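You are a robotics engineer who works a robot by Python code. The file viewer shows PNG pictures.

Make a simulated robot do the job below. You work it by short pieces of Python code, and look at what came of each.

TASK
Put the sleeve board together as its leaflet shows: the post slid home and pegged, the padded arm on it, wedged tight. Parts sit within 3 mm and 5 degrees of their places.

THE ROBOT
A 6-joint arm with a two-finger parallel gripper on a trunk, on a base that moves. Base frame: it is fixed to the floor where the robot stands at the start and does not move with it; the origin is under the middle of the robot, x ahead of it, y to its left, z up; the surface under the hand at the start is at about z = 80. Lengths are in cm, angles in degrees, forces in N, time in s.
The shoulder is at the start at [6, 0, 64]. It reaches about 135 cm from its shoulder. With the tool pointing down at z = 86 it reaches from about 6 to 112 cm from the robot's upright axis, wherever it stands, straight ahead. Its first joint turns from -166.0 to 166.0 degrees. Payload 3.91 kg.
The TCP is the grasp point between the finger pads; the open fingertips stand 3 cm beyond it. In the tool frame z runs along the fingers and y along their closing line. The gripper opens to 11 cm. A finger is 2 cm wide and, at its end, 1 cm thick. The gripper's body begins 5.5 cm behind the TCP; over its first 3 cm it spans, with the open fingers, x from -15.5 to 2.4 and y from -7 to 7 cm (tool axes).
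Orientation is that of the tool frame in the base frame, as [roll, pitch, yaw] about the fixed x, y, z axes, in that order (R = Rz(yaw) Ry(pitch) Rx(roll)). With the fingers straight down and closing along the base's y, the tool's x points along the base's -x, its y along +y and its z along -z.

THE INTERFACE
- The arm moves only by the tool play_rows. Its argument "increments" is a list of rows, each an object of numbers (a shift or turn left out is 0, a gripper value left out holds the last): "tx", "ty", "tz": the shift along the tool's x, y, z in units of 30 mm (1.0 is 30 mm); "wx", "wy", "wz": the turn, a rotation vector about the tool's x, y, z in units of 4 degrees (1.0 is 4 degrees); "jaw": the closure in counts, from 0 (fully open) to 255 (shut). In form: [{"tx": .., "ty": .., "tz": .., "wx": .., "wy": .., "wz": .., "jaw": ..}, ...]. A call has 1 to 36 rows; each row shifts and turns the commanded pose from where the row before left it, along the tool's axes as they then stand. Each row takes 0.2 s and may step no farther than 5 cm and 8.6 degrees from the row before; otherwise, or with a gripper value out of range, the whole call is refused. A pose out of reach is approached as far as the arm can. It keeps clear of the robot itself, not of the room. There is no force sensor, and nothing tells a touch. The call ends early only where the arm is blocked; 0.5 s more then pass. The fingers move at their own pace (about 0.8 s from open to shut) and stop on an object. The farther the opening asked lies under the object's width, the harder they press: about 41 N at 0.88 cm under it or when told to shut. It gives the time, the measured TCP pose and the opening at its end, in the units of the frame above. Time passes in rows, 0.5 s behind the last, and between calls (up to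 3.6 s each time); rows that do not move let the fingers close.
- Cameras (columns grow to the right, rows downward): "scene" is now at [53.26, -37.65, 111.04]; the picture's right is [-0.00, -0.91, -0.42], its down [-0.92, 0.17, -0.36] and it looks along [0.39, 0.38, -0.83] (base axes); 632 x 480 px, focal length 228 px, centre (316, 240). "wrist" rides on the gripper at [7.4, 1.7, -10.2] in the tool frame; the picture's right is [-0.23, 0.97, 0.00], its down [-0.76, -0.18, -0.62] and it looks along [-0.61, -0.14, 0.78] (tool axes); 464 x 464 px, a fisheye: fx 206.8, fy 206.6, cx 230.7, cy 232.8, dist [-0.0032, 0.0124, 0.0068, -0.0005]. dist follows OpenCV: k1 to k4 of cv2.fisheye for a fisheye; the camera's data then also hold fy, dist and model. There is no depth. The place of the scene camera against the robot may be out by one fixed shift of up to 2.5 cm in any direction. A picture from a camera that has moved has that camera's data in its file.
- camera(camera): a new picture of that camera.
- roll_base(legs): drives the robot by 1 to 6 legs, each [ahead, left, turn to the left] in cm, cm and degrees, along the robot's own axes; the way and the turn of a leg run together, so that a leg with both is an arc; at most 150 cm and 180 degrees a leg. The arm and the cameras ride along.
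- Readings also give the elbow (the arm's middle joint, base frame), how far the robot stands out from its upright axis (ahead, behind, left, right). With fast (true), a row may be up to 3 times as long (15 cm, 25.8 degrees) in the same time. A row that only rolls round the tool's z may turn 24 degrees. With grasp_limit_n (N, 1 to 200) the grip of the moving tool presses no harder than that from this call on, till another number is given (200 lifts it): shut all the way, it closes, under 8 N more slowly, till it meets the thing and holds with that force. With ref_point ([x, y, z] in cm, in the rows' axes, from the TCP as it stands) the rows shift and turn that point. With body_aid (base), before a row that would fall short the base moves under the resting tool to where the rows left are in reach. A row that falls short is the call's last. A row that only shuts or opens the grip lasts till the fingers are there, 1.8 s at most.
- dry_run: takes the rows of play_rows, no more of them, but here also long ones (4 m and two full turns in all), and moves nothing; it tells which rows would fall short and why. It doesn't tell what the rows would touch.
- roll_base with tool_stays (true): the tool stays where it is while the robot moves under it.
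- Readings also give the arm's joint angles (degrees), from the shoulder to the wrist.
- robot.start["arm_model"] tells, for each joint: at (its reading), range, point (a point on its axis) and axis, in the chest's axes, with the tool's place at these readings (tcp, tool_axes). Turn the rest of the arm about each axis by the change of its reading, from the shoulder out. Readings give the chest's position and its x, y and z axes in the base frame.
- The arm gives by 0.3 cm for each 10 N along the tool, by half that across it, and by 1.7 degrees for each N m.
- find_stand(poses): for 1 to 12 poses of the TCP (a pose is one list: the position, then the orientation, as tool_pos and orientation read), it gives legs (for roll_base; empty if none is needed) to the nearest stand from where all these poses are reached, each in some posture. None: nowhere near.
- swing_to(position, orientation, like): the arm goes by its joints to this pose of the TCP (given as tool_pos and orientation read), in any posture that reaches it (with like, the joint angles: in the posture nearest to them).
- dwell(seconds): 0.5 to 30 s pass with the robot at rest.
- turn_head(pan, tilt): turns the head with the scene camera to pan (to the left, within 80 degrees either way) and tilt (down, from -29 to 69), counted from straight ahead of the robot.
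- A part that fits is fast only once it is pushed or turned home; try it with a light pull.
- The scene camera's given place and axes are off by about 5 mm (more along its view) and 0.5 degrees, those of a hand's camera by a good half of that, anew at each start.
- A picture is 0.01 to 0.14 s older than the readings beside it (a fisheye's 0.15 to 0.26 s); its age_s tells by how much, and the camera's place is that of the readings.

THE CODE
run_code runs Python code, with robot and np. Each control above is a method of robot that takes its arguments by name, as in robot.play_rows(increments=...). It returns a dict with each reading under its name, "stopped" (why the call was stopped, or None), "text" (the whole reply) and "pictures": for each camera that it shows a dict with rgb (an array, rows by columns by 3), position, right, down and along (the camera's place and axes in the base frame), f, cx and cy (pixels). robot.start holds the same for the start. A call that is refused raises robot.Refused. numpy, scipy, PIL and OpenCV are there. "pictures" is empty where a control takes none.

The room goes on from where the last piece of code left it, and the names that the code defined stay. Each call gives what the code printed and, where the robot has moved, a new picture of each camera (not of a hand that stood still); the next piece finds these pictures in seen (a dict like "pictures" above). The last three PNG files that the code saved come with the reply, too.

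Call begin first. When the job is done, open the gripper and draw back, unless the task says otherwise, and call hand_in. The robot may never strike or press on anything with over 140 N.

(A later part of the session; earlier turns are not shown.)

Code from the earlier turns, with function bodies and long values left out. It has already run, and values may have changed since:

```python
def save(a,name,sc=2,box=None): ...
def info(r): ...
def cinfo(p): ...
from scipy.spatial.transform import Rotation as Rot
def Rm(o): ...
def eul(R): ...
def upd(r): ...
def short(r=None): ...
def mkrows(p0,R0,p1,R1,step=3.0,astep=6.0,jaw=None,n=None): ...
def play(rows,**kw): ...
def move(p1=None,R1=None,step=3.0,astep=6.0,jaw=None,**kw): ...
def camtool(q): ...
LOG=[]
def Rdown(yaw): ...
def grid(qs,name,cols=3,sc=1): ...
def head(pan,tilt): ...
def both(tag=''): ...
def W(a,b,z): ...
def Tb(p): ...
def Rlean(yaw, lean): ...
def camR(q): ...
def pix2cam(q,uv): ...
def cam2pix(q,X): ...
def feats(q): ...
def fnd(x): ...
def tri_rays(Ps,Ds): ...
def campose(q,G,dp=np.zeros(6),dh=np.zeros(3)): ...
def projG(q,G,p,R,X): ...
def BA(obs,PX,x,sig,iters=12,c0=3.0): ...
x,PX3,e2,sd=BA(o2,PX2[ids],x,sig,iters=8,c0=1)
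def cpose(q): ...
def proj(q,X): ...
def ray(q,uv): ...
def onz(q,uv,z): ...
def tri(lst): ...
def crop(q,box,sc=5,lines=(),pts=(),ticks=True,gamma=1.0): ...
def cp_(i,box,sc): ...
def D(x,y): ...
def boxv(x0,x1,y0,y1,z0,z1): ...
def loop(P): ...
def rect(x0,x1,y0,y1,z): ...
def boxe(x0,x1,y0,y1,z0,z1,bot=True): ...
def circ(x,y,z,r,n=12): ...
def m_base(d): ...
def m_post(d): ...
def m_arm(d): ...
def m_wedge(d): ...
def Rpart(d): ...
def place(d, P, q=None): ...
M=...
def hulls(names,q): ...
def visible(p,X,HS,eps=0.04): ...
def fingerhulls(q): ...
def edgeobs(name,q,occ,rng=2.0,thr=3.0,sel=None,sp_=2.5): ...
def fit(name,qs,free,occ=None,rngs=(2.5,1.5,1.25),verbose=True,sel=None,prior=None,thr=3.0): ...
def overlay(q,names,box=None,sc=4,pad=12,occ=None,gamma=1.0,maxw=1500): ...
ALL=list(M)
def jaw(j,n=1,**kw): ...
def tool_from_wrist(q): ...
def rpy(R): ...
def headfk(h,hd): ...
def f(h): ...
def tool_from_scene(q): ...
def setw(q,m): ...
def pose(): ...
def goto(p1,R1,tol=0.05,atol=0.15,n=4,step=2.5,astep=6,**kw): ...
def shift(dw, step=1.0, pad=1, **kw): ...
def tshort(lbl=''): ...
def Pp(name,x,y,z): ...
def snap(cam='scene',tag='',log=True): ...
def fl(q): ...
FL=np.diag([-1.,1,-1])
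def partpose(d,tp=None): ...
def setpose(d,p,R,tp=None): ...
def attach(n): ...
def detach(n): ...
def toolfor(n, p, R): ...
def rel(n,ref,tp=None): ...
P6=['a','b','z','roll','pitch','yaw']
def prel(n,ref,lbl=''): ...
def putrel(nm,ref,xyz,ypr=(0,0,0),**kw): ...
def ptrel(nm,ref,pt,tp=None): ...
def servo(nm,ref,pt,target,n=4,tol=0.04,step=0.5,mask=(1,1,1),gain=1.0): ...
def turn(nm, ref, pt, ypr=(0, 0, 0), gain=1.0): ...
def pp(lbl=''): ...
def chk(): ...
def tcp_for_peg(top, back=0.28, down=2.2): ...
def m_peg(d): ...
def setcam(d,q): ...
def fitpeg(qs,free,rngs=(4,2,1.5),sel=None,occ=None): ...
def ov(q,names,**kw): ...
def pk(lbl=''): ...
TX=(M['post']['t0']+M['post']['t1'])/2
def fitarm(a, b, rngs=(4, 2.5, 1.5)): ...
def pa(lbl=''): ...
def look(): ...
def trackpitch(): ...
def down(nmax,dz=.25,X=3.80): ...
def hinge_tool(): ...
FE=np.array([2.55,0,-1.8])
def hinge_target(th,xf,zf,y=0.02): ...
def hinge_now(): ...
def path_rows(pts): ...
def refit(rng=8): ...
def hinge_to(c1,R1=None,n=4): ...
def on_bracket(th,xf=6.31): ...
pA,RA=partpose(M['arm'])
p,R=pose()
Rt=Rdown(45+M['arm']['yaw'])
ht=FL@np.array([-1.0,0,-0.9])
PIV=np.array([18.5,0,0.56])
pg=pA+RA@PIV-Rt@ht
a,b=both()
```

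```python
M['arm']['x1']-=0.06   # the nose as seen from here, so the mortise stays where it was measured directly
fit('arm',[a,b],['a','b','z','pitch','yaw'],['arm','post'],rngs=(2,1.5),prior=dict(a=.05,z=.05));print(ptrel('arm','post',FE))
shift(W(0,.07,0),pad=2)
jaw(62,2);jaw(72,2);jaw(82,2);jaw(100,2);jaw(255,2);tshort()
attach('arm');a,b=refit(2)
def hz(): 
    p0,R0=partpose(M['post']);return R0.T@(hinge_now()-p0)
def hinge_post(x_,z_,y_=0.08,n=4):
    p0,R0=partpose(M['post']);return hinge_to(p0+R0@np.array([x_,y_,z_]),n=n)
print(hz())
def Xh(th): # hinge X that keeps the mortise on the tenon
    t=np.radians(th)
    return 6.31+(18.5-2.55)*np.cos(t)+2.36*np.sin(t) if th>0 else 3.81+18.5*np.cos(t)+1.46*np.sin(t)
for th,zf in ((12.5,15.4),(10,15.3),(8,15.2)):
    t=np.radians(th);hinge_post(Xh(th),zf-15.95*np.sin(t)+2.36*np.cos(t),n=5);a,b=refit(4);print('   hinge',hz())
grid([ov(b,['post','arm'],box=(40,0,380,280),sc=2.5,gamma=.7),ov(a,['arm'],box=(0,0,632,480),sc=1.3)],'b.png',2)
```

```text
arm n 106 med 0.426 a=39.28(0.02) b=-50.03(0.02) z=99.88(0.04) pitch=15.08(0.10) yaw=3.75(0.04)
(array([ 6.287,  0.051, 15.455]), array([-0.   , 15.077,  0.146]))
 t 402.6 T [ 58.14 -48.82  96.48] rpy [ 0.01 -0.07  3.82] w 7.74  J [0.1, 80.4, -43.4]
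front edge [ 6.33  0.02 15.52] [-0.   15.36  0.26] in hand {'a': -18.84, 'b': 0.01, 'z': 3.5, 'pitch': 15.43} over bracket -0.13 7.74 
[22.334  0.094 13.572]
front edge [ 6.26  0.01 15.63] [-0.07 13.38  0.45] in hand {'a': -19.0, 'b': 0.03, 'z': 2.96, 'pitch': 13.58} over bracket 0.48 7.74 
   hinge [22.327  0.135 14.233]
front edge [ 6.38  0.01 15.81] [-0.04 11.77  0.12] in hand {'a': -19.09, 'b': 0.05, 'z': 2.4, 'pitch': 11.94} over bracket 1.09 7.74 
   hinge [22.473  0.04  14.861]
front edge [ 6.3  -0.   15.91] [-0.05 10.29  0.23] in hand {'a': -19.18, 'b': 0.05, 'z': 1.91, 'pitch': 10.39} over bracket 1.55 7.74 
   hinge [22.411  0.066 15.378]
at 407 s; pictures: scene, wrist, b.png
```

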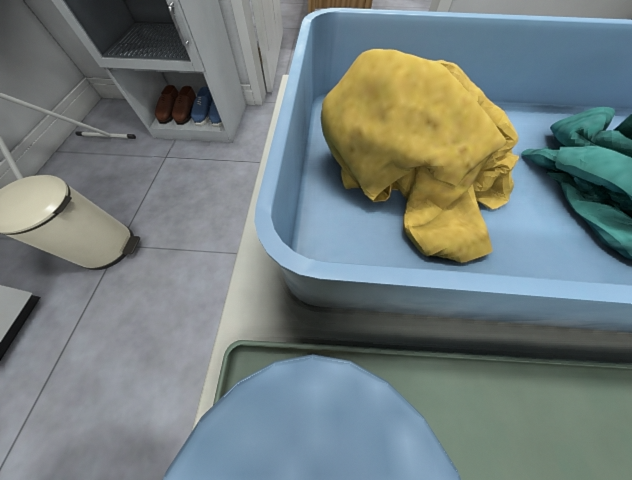

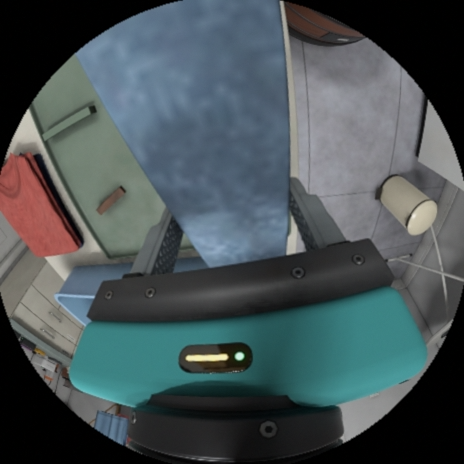

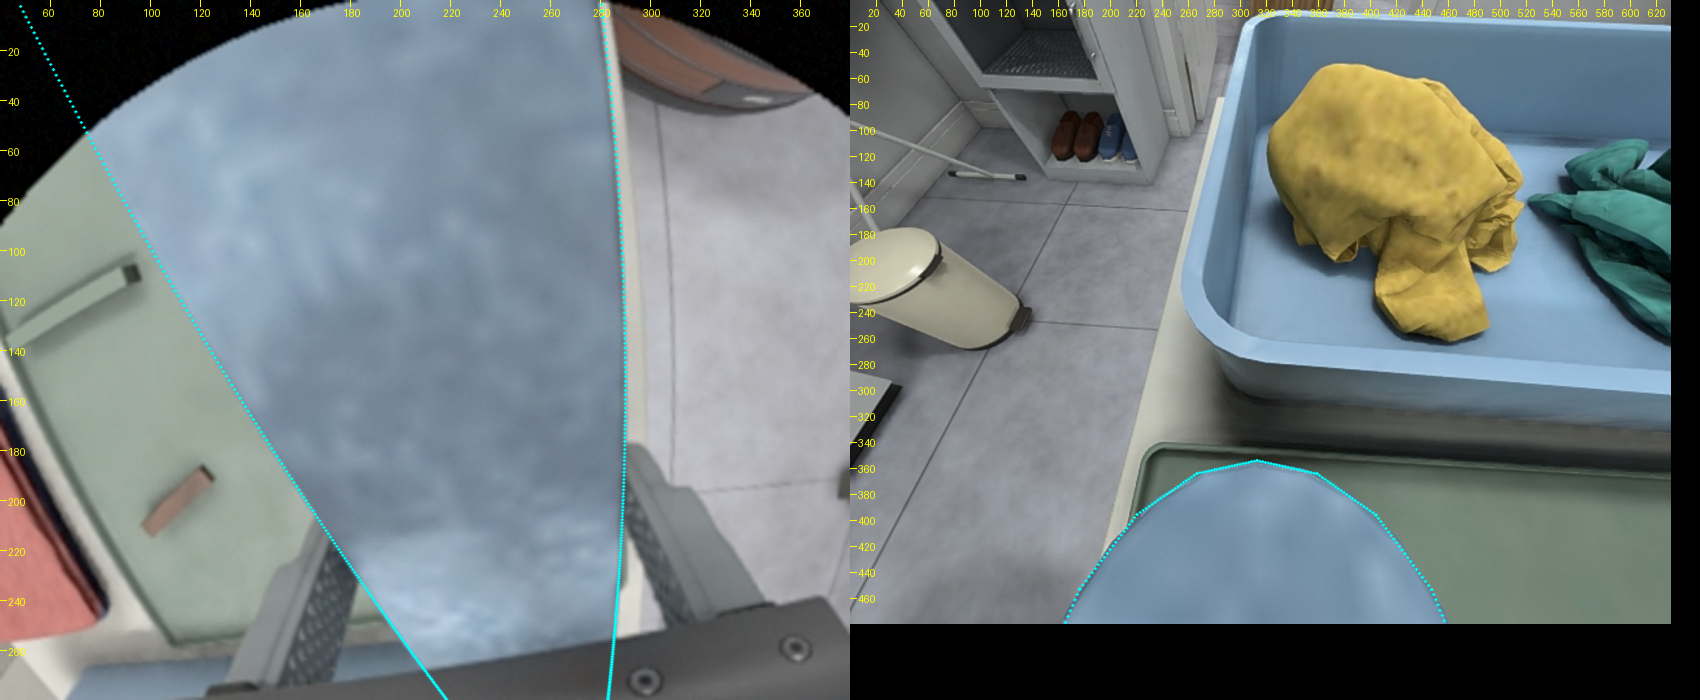

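```python
c=hz()
hinge_post(c[0]-0.12,c[2]+0.3,n=3);a,b=refit(4);print('   hinge',hz())
for k in range(3):
    x_,o=ptrel('arm','post',FE);c=hz()
    if x_[2]<15.3: break
    hinge_post(c[0]+np.clip(6.2-x_[0],-.1,.1),c[2]+0.5,n=4);a,b=refit(6);print('   hinge',hz())
grid([ov(b,['post','arm'],box=(40,0,380,280),sc=2.5,gamma=.7),ov(a,['arm'],box=(0,0,632,480),sc=1.3)],'b.png',2)
```

```text
front edge [ 6.21  0.03 15.83] [-0.03  9.06  0.36] in hand {'a': -19.24, 'b': 0.05, 'z': 1.51, 'pitch': 9.16} over bracket 1.77 7.74 
   hinge [22.329  0.137 15.65 ]
front edge [ 6.23 -0.01 15.91] [-0.03  7.76  0.3 ] in hand {'a': -19.28, 'b': 0.04, 'z': 1.11, 'pitch': 7.88} over bracket 2.17 7.74 
   hinge [22.355  0.076 16.092]
front edge [ 6.19 -0.02 16.05] [-0.03  6.35  0.31] in hand {'a': -19.33, 'b': 0.05, 'z': 0.68, 'pitch': 6.51} over bracket 2.66 7.74 
   hinge [22.308  0.071 16.63 ]
front edge [ 6.2  -0.   16.22] [-0.03  5.33  0.3 ] in hand {'a': -19.36, 'b': 0.05, 'z': 0.33, 'pitch': 5.46} over bracket 3.08 7.74 
   hinge [22.303  0.08  17.089]
at 412 s; pictures: scene, wrist, b.png
```

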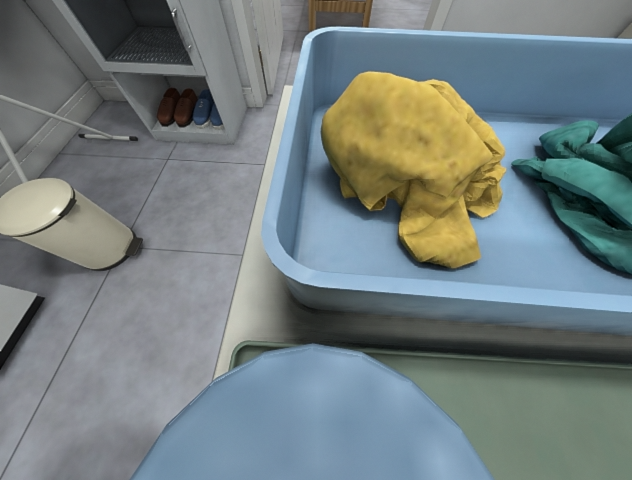

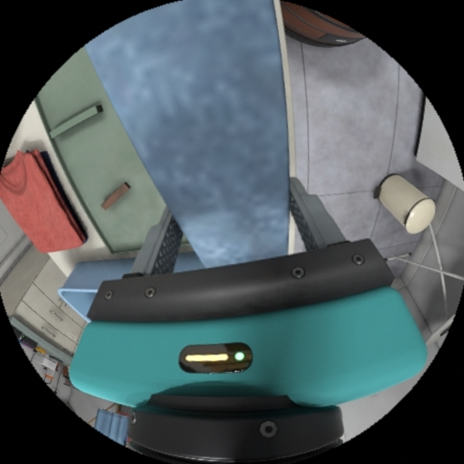

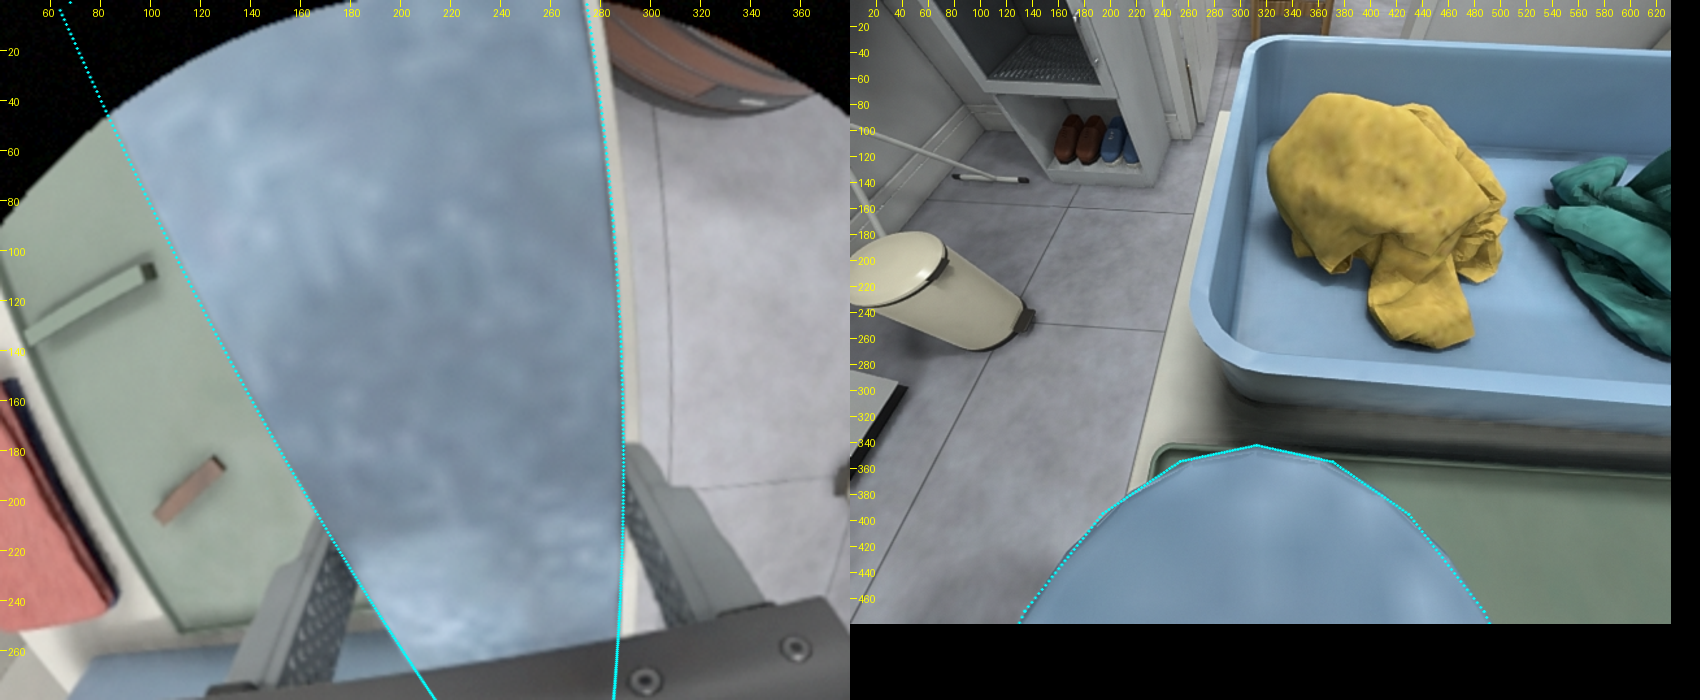

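```python
def step_arm(dx=0,dz=0,drot=0,dy=0,n=4):
    p,R=pose();R0=partpose(M['post'])[1]
    hinge_to(hinge_now()+R0@np.array([dx,dy,dz]),R@Rot.from_euler('y',drot,degrees=True).as_matrix(),n=n)
    a,b=refit(6);print('   hinge',hz(),'rear edge',np.round(ptrel('arm','post',(-2.55,0,-1.8))[0],2),'tool pitch',round(rpy(pose()[1])[1],2));return a,b
a,b=step_arm(dx=.08,drot=-1.5)
a,b=step_arm(dx=0,drot=-1.5)
```

```text
front edge [ 6.23  0.01 15.86] [0.07 3.85 0.21] in hand {'a': -19.38, 'b': 0.07, 'z': 0.28, 'pitch': 5.35} over bracket 3.09 7.74 
   hinge [22.307  0.066 17.146] rear edge [ 1.15 -0.01 16.21] tool pitch -1.5
front edge [ 6.25  0.05 15.42] [-0.23  2.4   0.1 ] in hand {'a': -19.39, 'b': 0.09, 'z': 0.2, 'pitch': 5.1} over bracket 3.0 7.74 
   hinge [22.282  0.09  17.107] rear edge [ 1.15  0.05 15.63] tool pitch -2.71
at 415 s; pictures: scene, wrist
```

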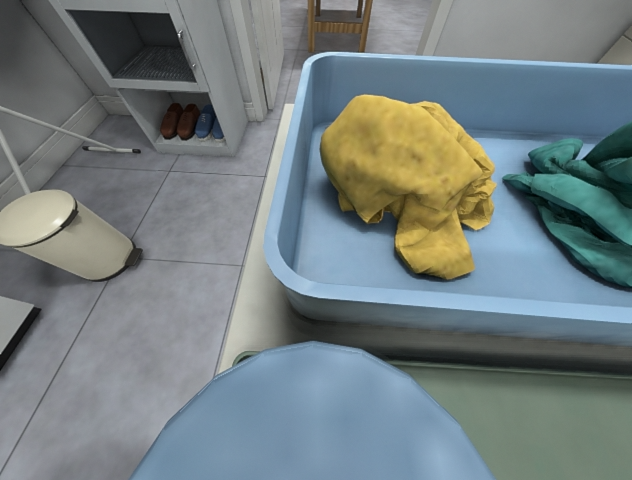

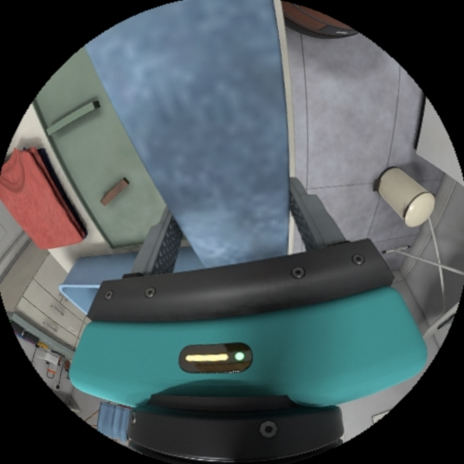

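```python
a,b=step_arm(dx=.03,drot=-1.8)
for k in range(9):
    x_,o=ptrel('arm','post',FE)
    if x_[2]<12.25:break
    a,b=step_arm(dx=np.clip((6.29-x_[0])*.6,-.05,.05),dz=-min(.5,x_[2]-12.1),drot=np.clip(-o[1]*.5,-.7,.7) if abs(o[1])>.6 else 0)
    if abs(ptrel('arm','post',FE)[1][1])>2.5: print('tilt');break
```

```text
front edge [ 6.35  0.05 15.02] [-0.12  0.58  0.2 ] in hand {'a': -19.39, 'b': 0.07, 'z': 0.24, 'pitch': 5.19} over bracket 3.05 7.74 
   hinge [22.32   0.117 17.217] rear edge [ 1.25  0.04 15.07] tool pitch -4.61
front edge [ 6.3   0.07 14.58] [-0.09  0.61  0.17] in hand {'a': -19.38, 'b': 0.07, 'z': 0.26, 'pitch': 5.21} over bracket 2.6 7.74 
   hinge [22.276  0.123 16.767] rear edge [ 1.2   0.06 14.63] tool pitch -4.6
front edge [ 6.29  0.02 14.  ] [-0.01  0.32  0.06] in hand {'a': -19.39, 'b': 0.07, 'z': 0.25, 'pitch': 5.2} over bracket 2.1 7.74 
   hinge [22.254  0.034 16.275] rear edge [ 1.19  0.01 14.03] tool pitch -4.88
front edge [ 6.29  0.08 13.47] [-0.03  0.24  0.13] in hand {'a': -19.39, 'b': 0.08, 'z': 0.23, 'pitch': 5.12} over bracket 1.58 7.74 
   hinge [22.251  0.115 15.764] rear edge [ 1.19  0.07 13.49] tool pitch -4.88
front edge [ 6.3   0.02 13.01] [-0.01  0.21  0.08] in hand {'a': -19.39, 'b': 0.08, 'z': 0.23, 'pitch': 5.12} over bracket 1.14 7.74 
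   hinge [22.257  0.043 15.316] rear edge [ 1.2   0.01 13.03] tool pitch -4.91
front edge [ 6.36  0.09 12.54] [-0.04  0.24  0.11] in hand {'a': -19.39, 'b': 0.08, 'z': 0.22, 'pitch': 5.09} over bracket 0.66 7.74 
   hinge [22.317  0.123 14.837] rear edge [ 1.26  0.08 12.56] tool pitch -4.85
front edge [ 6.3   0.11 12.13] [-0.04  0.31  0.05] in hand {'a': -19.38, 'b': 0.11, 'z': 0.3, 'pitch': 5.24} over bracket 0.23 7.74 
   hinge [22.263  0.123 14.407] rear edge [ 1.2   0.1  12.16] tool pitch -4.93
at 424 s; pictures: scene, wrist
```

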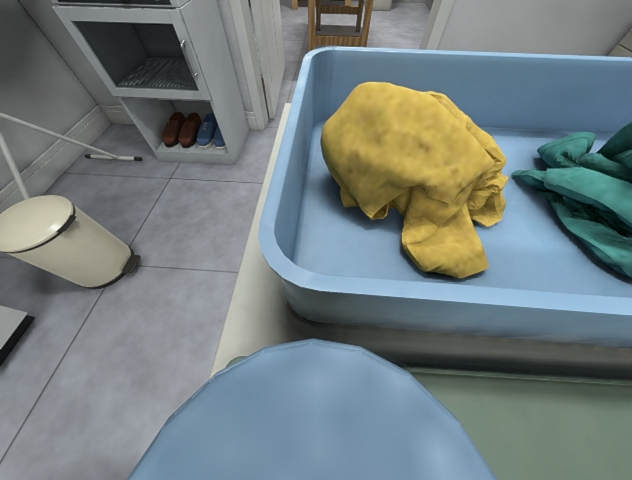

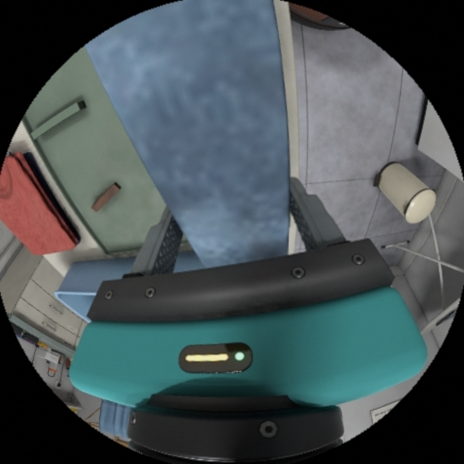

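```python
a,b=step_arm(dz=-.2,drot=-.2);a,b=step_arm(dz=-.15)
detach('arm')
jaw(85,2);jaw(65,2);jaw(30,2);tshort()
shift([0,0,10],step=1.5)
head(0,0)
goto(W(31,-52,111),Rdown(48.5),n=1,step=2.5);a,b=both()
p0,R0=partpose(M['post']);setpose(M['arm'],p0+R0@[TX,0,13.63],R0);M['arm']['x1']+=.06
goto(W(36,-66,104),Rdown(48.5),n=1,step=2.5);head(45,0);a2=snap()
QA=[a,b,a2]
fit('arm',QA,P6,ALL);fit('post',QA,['a','b','z','yaw'],ALL);fit('base',QA,['a','b','z','yaw'],ALL);prel('arm','post');prel('post','base')
grid([ov(a,ALL,box=(100,0,532,400),sc=2),ov(a2,ALL,box=(0,0,632,480),sc=1.6)],'b.png',2)
```

```text
front edge [ 6.3   0.12 12.  ] [ 0.06  0.52 -0.07] in hand {'a': -19.38, 'b': 0.12, 'z': 0.36, 'pitch': 5.45} over bracket 0.04 7.74 
   hinge [22.266  0.097 14.213] rear edge [ 1.2   0.12 12.04] tool pitch -4.93
front edge [ 6.29  0.11 12.04] [ 0.07  0.91 -0.06] in hand {'a': -19.37, 'b': 0.11, 'z': 0.46, 'pitch': 5.75} over bracket -0.01 7.74 
   hinge [22.276  0.09  14.142] rear edge [ 1.19  0.12 12.12] tool pitch -4.85
 t 429.5 T [ 57.99 -48.83  97.02] rpy [-0.17 -5.2   4.04] w 9.65  J [3.7, 76.8, -45.5]
arm n 287 med 0.254 a=38.75(0.01) b=-50.22(0.01) z=95.68(0.01) roll=0.30(0.13) pitch=0.59(0.07) yaw=4.03(0.04)
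post n 317 med 0.261 a=35.04(0.00) b=-50.43(0.01) z=82.09(0.01) yaw=3.68(0.13)
base n 78 med 0.125 a=32.23(0.02) b=-50.53(0.01) z=81.82(0.05) yaw=3.40(0.04)
 arm in post [ 3.71 -0.03 13.59] [0.3  0.59 0.36] w 9.65 
 post in base [ 2.81 -0.07  0.27] [0.   0.   0.28] w 9.65
at 440 s; pictures: scene, wrist
```

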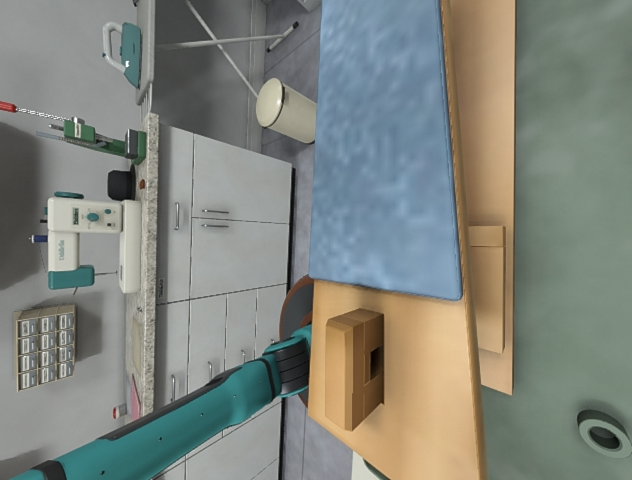

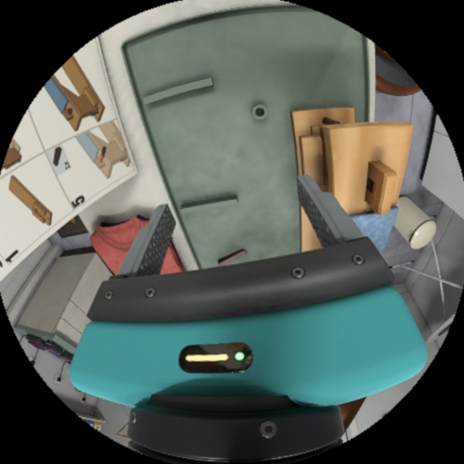

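```python
goto(W(29,-73,104),Rdown(48.5),n=1,step=2.5)
goto(W(28.5,-73,89.5),Rdown(48.5),n=1,step=2.5);tshort()
head(79,0);a3=snap();head(62,0);a4=snap();head(79,-18);a5=snap()
QA=[a,b,a2,a3,a4,a5]
fit('post',QA,P6,ALL);fit('arm',QA,P6,ALL);fit('base',QA,['a','b','yaw'],ALL);prel('arm','post');prel('post','base')
save(np.rot90(ov(a3,['arm','post'],box=(150,100,450,400),sc=4),-1).copy(),'a.png',1)
save(np.rot90(a4['rgb'],-1).copy(),'c.png',2)
```

```text
t 443.5 T [ 28.45 -72.95  89.57] rpy [-0.06  0.34  3.47] w 9.65  J [-0.3, 74.5, -73.9]
post n 702 med 0.346 a=34.83(0.01) b=-50.40(0.01) z=82.13(0.00) roll=0.17(0.04) pitch=0.69(0.03) yaw=3.96(0.06)
arm n 535 med 0.29 a=38.76(0.00) b=-50.23(0.00) z=95.73(0.00) roll=0.06(0.04) pitch=0.36(0.03) yaw=3.94(0.03)
base n 261 med 0.299 a=32.24(0.00) b=-50.43(0.01) yaw=3.28(0.03)
 arm in post [ 3.77 -0.06 13.64] [-0.11 -0.33 -0.01] w 9.65 
 post in base [ 2.59 -0.11  0.32] [0.17 0.69 0.67] w 9.65
at 447 s; pictures: scene, wrist, a.png, c.png
```

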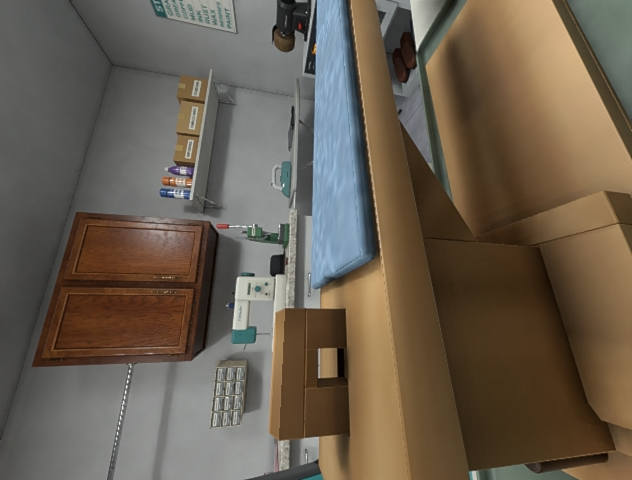

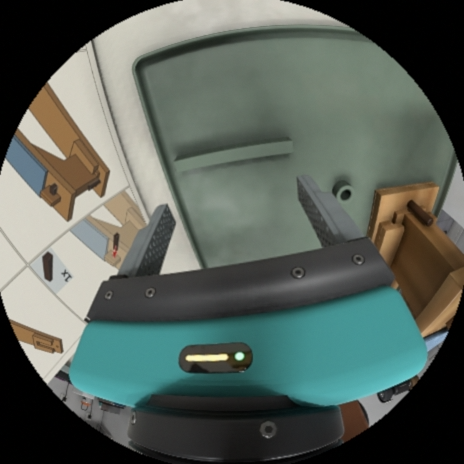

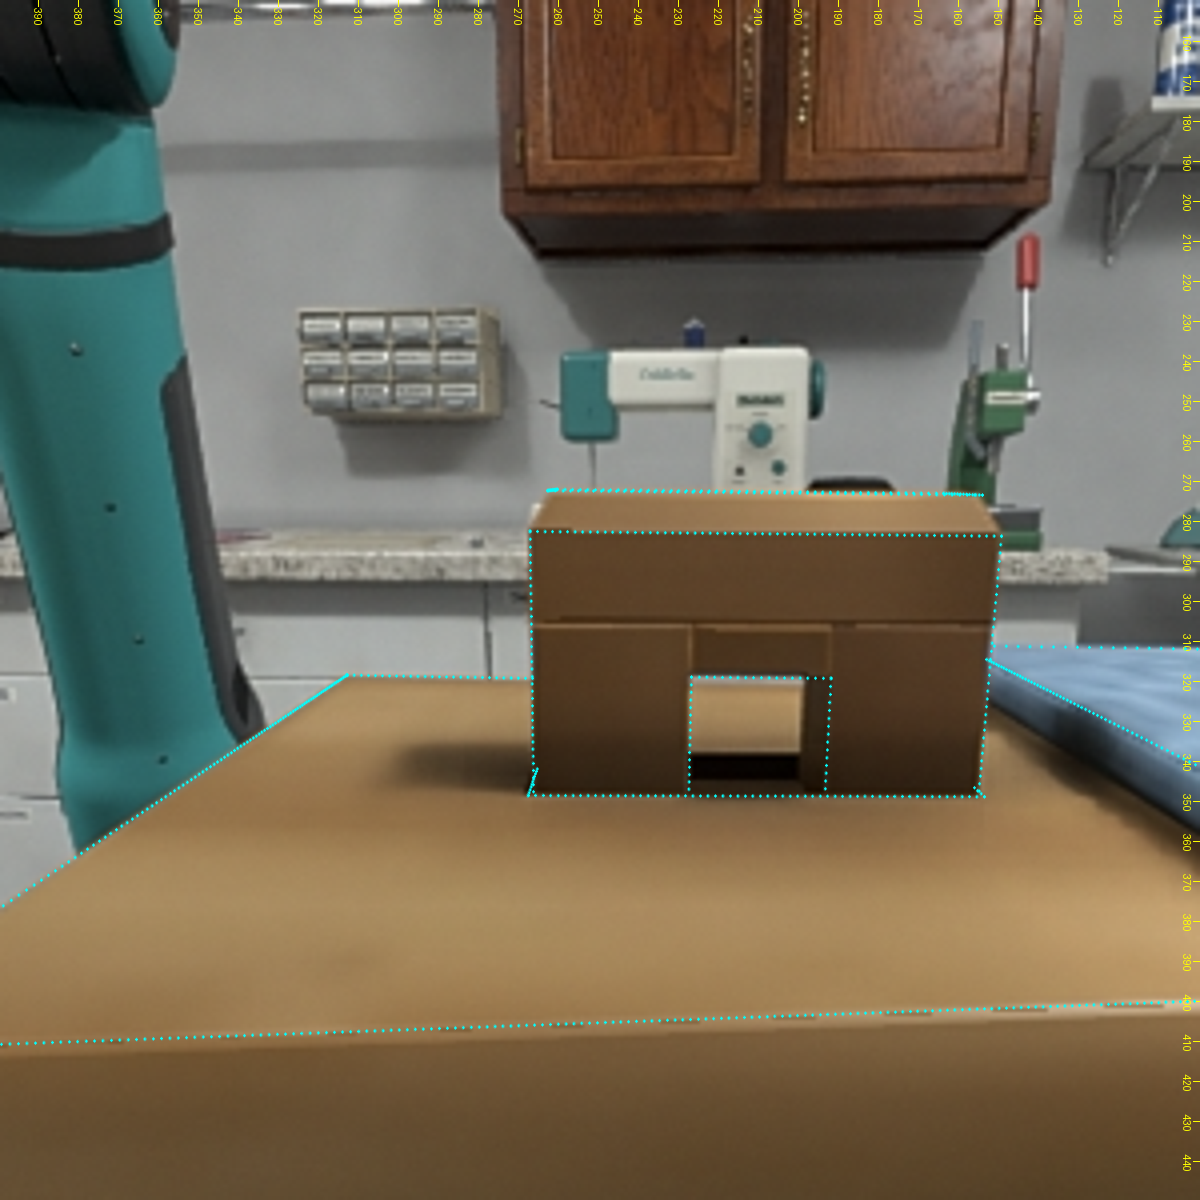

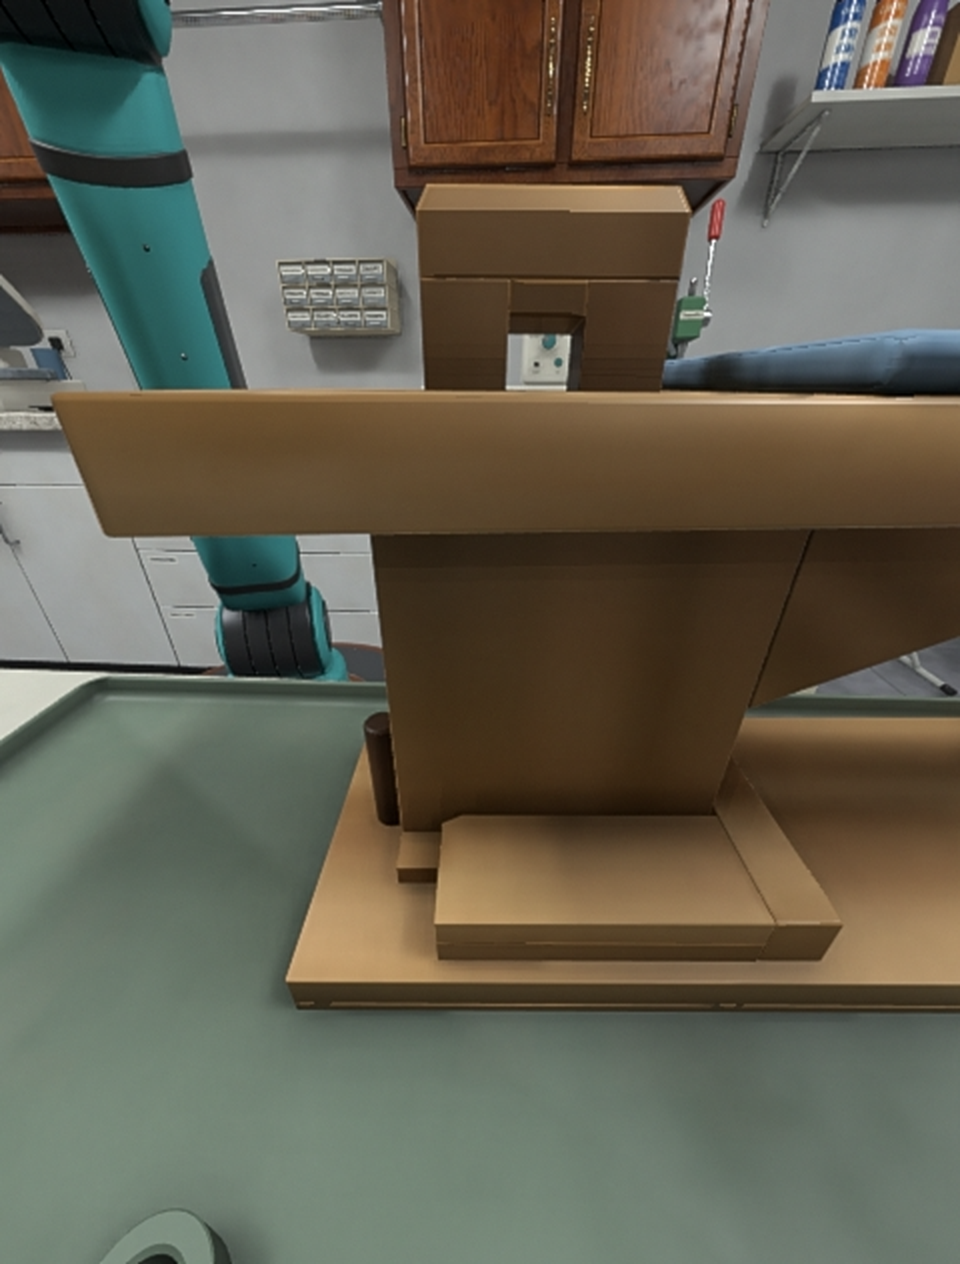

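```python
M['base']['z']=81.97
head(0,0)
goto(W(32,-70,106),Rdown(48.5),n=1,step=2.5)
YW=45+M['wedge']['yaw']-180;print(YW)
goto(W(50,-68,108),Rdown(YW),n=1,step=2.5)
goto(W(60,-65,97),Rdown(YW),n=1,step=2.5);tshort()
jaw(170,2)
a,b=both();head(25,10);a2=snap();head(-25,10);a3=snap();head(0,20);a4=snap()
QW=[a,b,a2,a3,a4,LOG[41],LOG[19],LOG[17]]
fit('wedge',QW,['a','b','z','yaw','L','w','h0','h1'],['wedge'])
grid([ov(q,['wedge'],sc=6,pad=15,gamma=.7,maxw=800) for q in (a,a2,a3,a4)],'a.png',2)
save(crop(a,(0,0,632,480),2),'b.png',1)
```

```text
-23.041840390414677
 t 456.6 T [ 59.97 -64.98  97.08] rpy [ -0.02  -0.04 -67.87] w 9.65  J [0.0, 86.0, 20.4]
wedge n 514 med 0.241 a=62.26(0.00) b=-70.28(0.01) z=80.36(0.03) yaw=112.16(0.09) L=6.92(0.01) w=0.68(0.00) h0=1.58(0.04) h1=0.81(0.04)
at 462 s; pictures: scene, wrist, a.png, b.png
```

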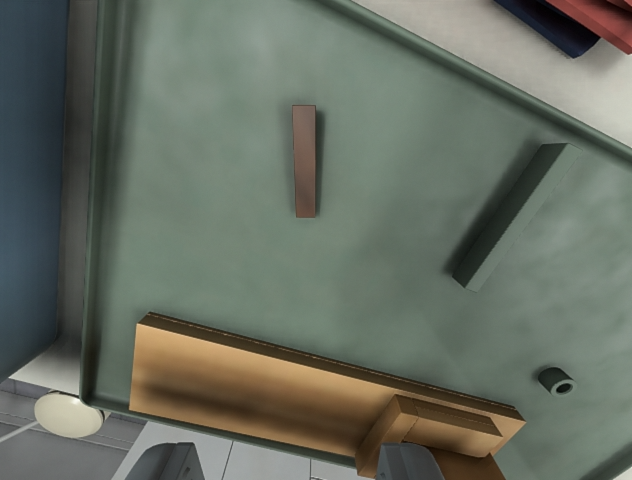

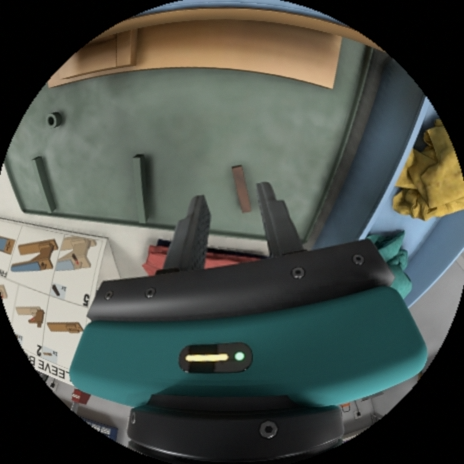

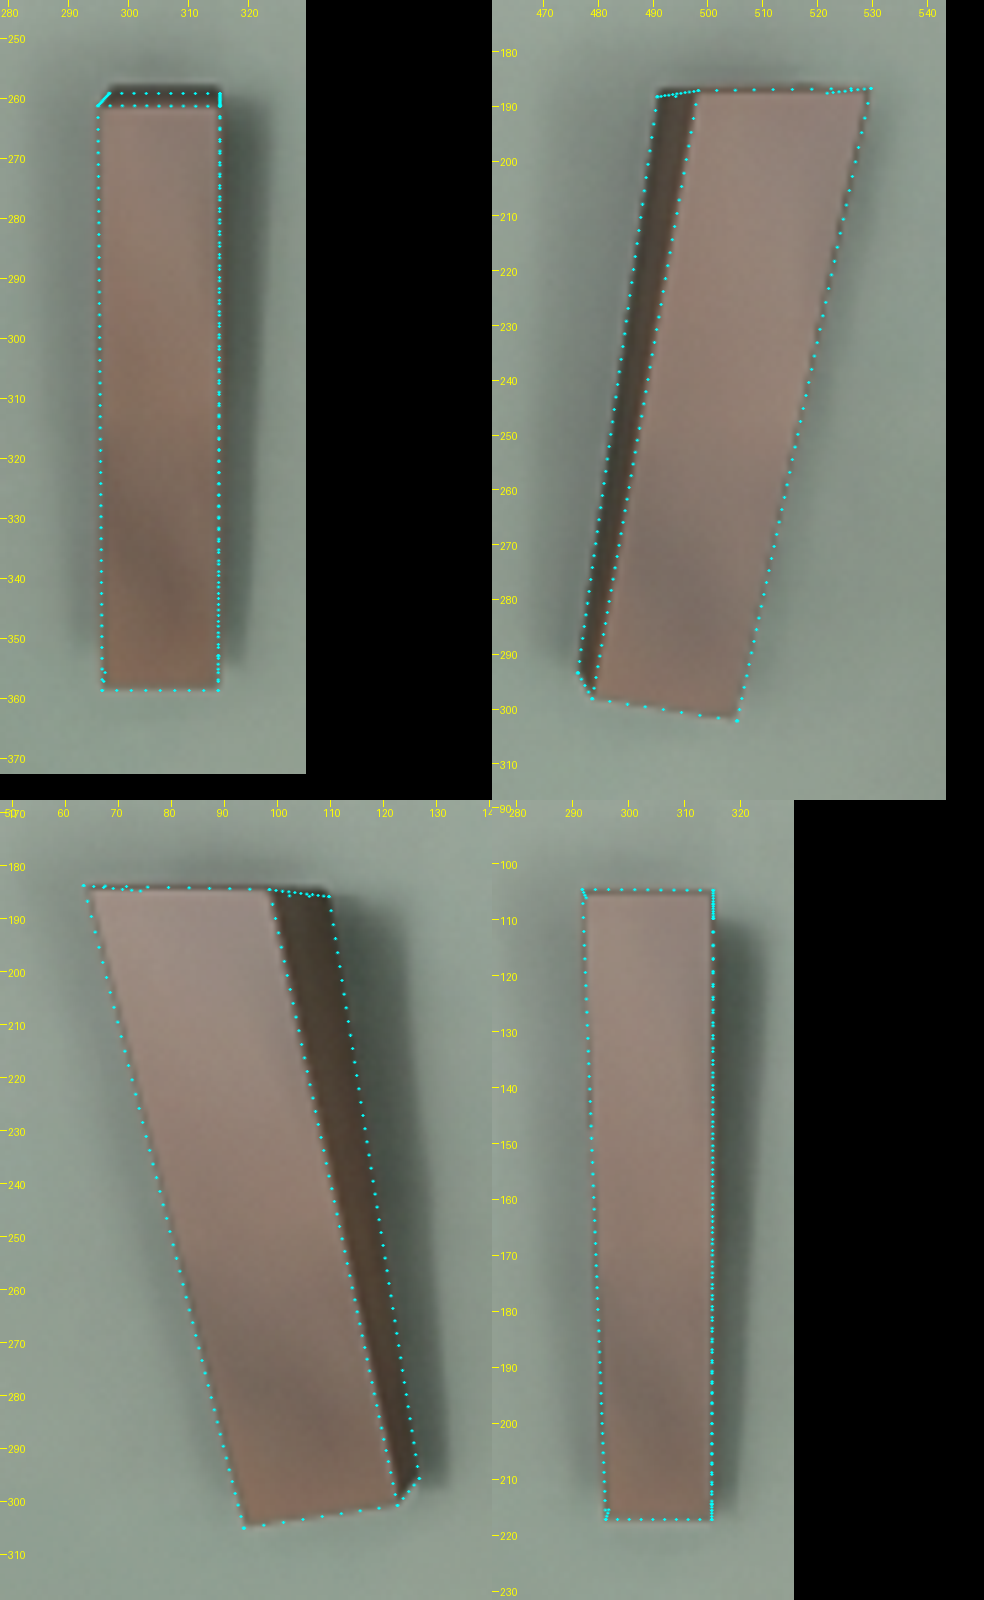

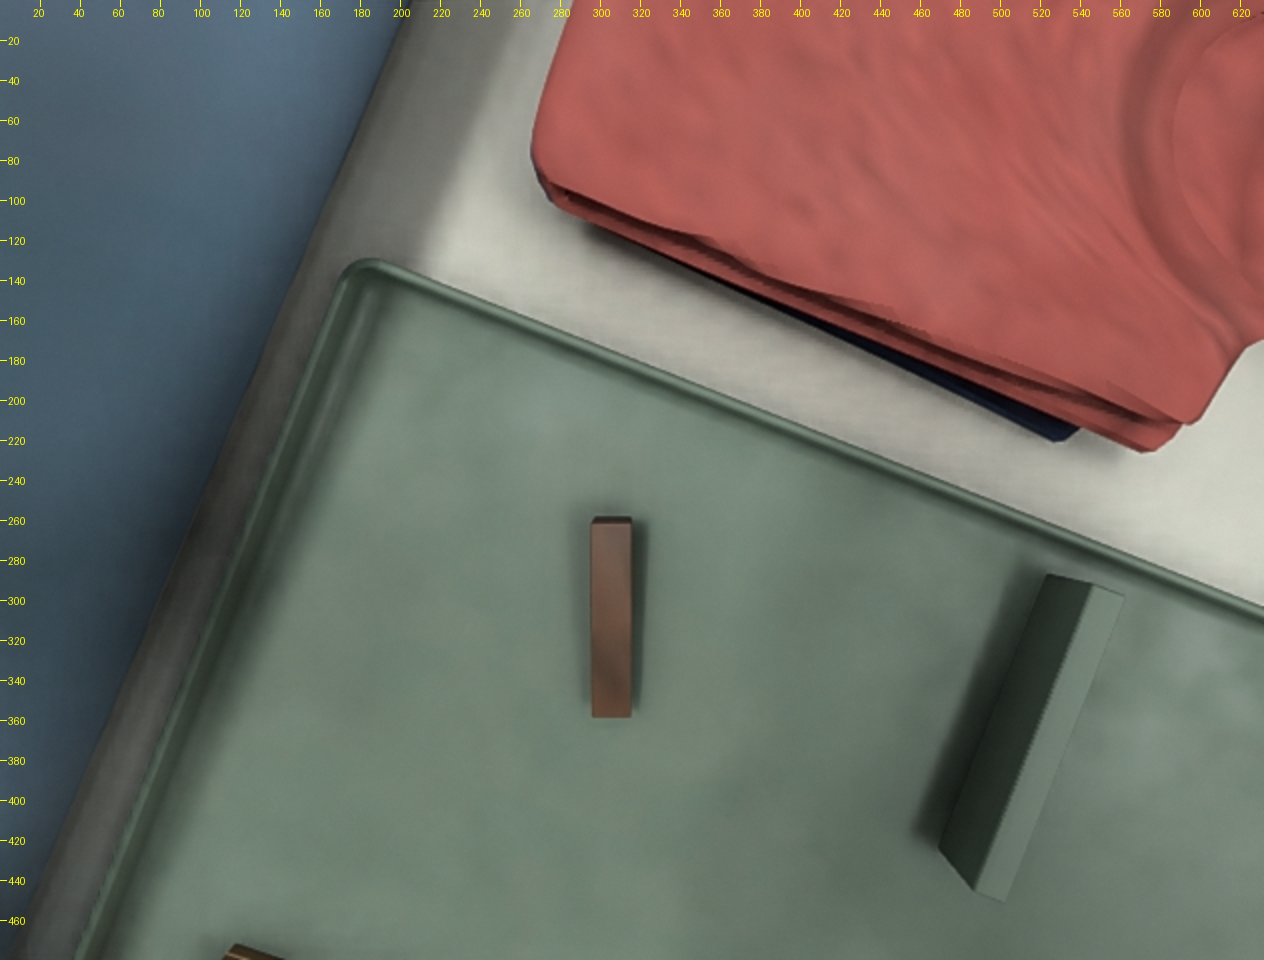

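```python
ia=[i for i,q in enumerate(LOG) if q is a][0]
X,e_=tri([(ia,np.array([597,211.])),(41,np.array([578,11.]))]);print(Tb(X),e_)
X,e_=tri([(ia,np.array([573,225.])),(41,np.array([562,37.]))]);print(Tb(X),e_)
cl=PX3[[(47<Tb(p)[0]<72) and (-104<Tb(p)[1]<-80) and p[2]<95 and p[2]>78 for p in PX3]];print(np.round(np.array([Tb(p) for p in cl]),1))
M['wedge'].update(z=80.39,h0=1.58,h1=.8,L=6.96,w=.69)
Rw=Rdown(45+M['wedge']['yaw']-180);pg=Pp('wedge',-2.55,0,0);pg[2]=80.39+0.3+3;print(Tb(pg))
head(0,28);jaw(185,2)
goto(pg+[0,0,10],Rw,n=1);goto(pg+[0,0,3],Rw,n=2,step=1.5);tshort()
a,b=both()
grid([ov(a,['wedge'],box=(100,100,532,480),sc=2),ov(b,['wedge'],box=(140,60,330,280),sc=4)],'a.png',2)
```

```text
[ 48.149 -83.263  83.252] [0.74, 0.75]
[ 47.837 -82.556  81.917] [0.3, 0.33]
[[ 65.7 -82.8  84. ]
 [ 48.8 -82.7  82.8]
 [ 48.2 -84.7  83.7]
 [ 48.5 -89.5  82.9]
 [ 47.9 -91.3  82.8]
 [ 48.  -83.4  83.8]
 [ 47.1 -85.9  82.3]
 [ 55.1 -93.2  83.9]
 [ 50.6 -98.1  83.4]
 [ 71.7 -81.6  80.4]
 [ 68.3 -82.7  83.1]
 [ 68.6 -83.6  79.3]
 [ 48.9 -83.   84. ]
 [ 47.3 -87.   81.5]
 [ 49.9 -98.1  79.9]
 [ 47.1 -98.   81. ]
 [ 48.4 -99.1  83.7]
 [ 50.8 -84.   81.7]
 [ 61.4 -82.9  84.1]
 [ 56.7 -83.1  84. ]
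 [ 51.4 -82.6  83.5]
 [ 50.6 -96.7  83.6]
 [ 64.7 -82.7  83.2]
 [ 48.  -94.   82.4]
 [ 68.4 -82.1  83.8]
 [ 70.3 -90.9  83.7]
 [ 60.5 -82.6  83.7]
 [ 49.5 -83.2  82.9]
 [ 50.4 -94.7  82.8]
 [ 52.1 -88.1  83.2]
 [ 48.6 -87.   83.2]
 [ 51.2 -98.6  83.7]
 [ 47.4 -83.6  80.1]
 [ 47.9 -86.2  83.2]
 [ 49.  -84.   84.3]
 [ 59.  -82.9  84. ]
 [ 50.6 -82.5  82.7]
 [ 47.7 -95.9  83.1]
 [ 48.6 -82.6  82.7]
 [ 70.9 -96.4  82.4]
 [ 49.3 -83.   83.2]
 [ 48.4 -83.3  83.3]
 [ 47.8 -86.2  83.1]
 [ 52.5 -89.4  83.3]
 [ 47.5 -88.7  82.5]]
[ 63.218 -72.641  83.69 ]
 t 467.7 T [ 63.28 -72.64  86.68] rpy [ -0.06  -0.2  -67.87] w 2.97  J [-0.1, 80.2, 18.7]
at 468 s; pictures: scene, wrist, a.png
```

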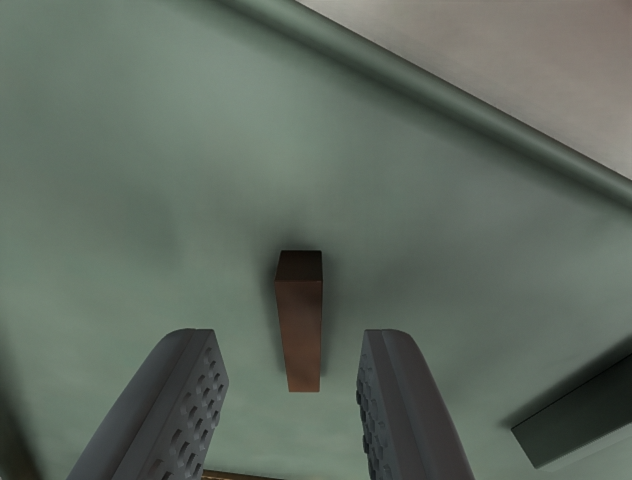

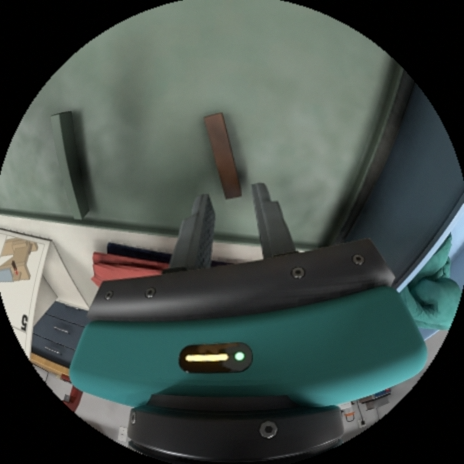

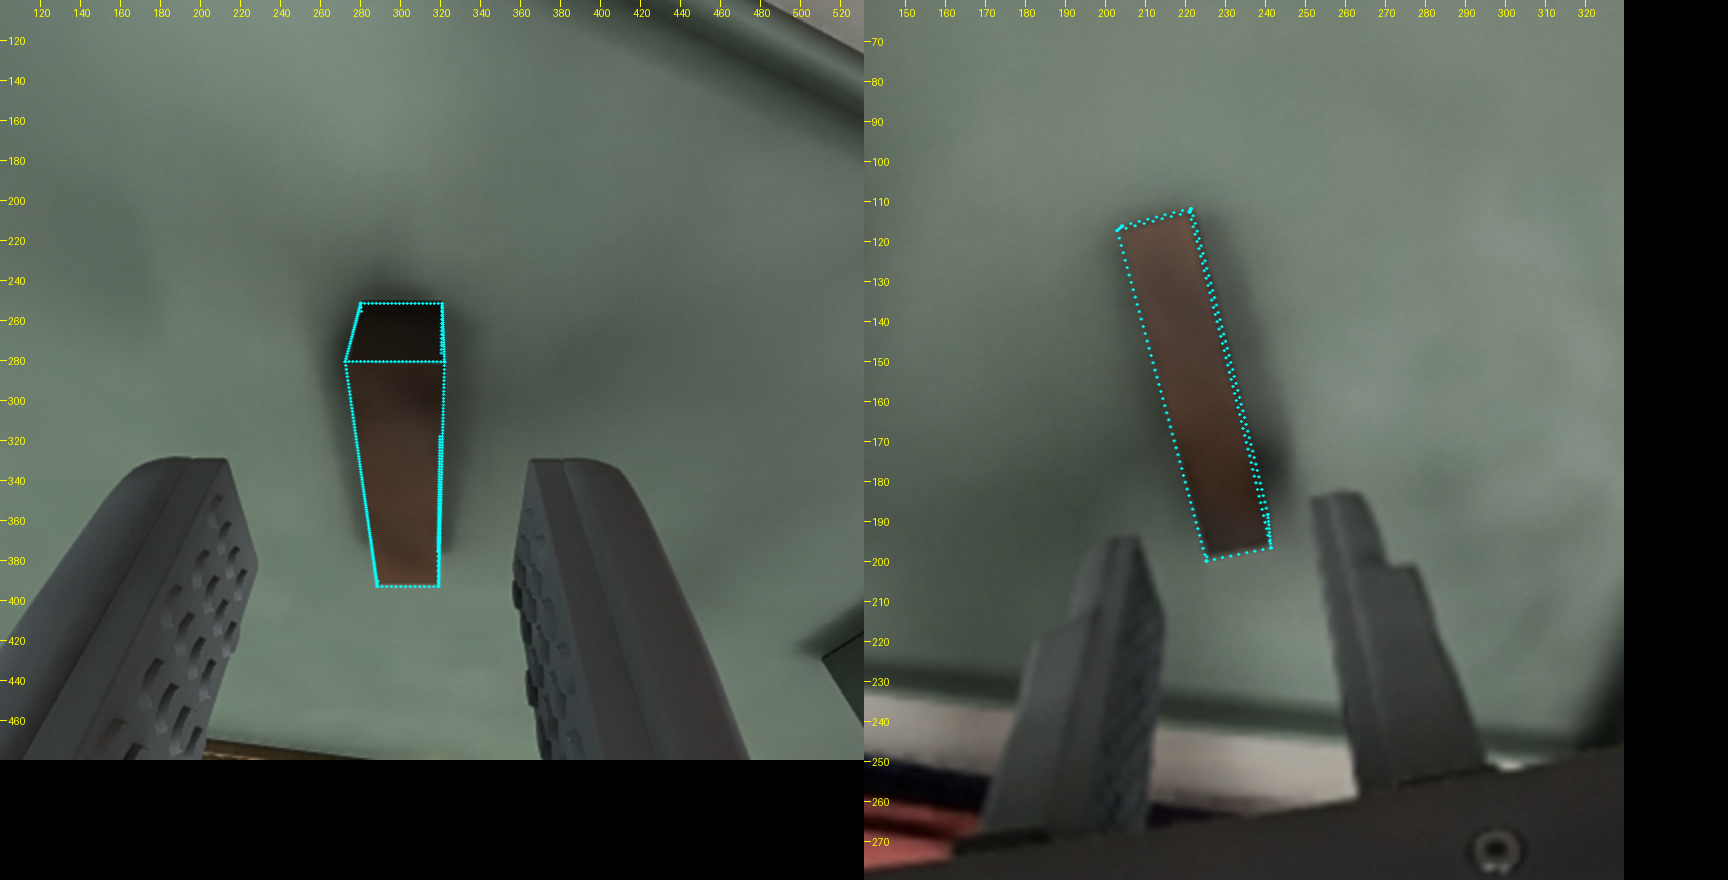

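```python
fit('wedge',[a,b]+QW[:5],['a','b','yaw','L','w','h0','h1'],['wedge'],rngs=(4,2,1.5))
pg=Pp('wedge',-2.55,0,0);pg[2]=80.39+0.3+3
goto(pg,Rw,n=3,step=.7);tshort()
jaw(205,2);jaw(215,2);jaw(225,2);jaw(255,2);tshort('closed')
attach('wedge');print({k:round(M['wedge'][k],2) for k in P6})
shift([0,0,2],step=.5);shift([0,0,6],step=1.5)
a,b=both();head(22,25);a2=snap();head(-22,25);a3=snap();head(0,30)
fit('wedge',[a,b,a2,a3],P6,['wedge'],rngs=(3,2,1.5))
grid([ov(q,['wedge'],sc=5,pad=25,gamma=.7,maxw=800) for q in (a,a2,a3,b)],'a.png',2)
```

```text
wedge n 530 med 0.285 a=62.25(0.00) b=-70.27(0.00) yaw=112.02(0.06) L=6.95(0.01) w=0.69(0.00) h0=1.56(0.01) h1=0.74(0.01)
 t 471.1 T [ 63.21 -72.67  83.67] rpy [ -0.07  -0.05 -67.88] w 2.97  J [-0.1, 77.4, 18.7]
closed t 474.1 T [ 63.23 -72.64  83.66] rpy [ -0.1    0.21 -67.87] w 1.27  J [0.0, 77.7, 18.7]
{'a': -2.56, 'b': -0.01, 'z': -3.28, 'roll': -0.1, 'pitch': 0.21, 'yaw': 179.9}
wedge n 134 med 0.228 a=-2.53(0.01) b=0.00(0.01) z=-3.46(0.02) roll=0.23(0.35) pitch=3.11(0.34) yaw=180.77(0.09)
at 481 s; pictures: scene, wrist, a.png
```

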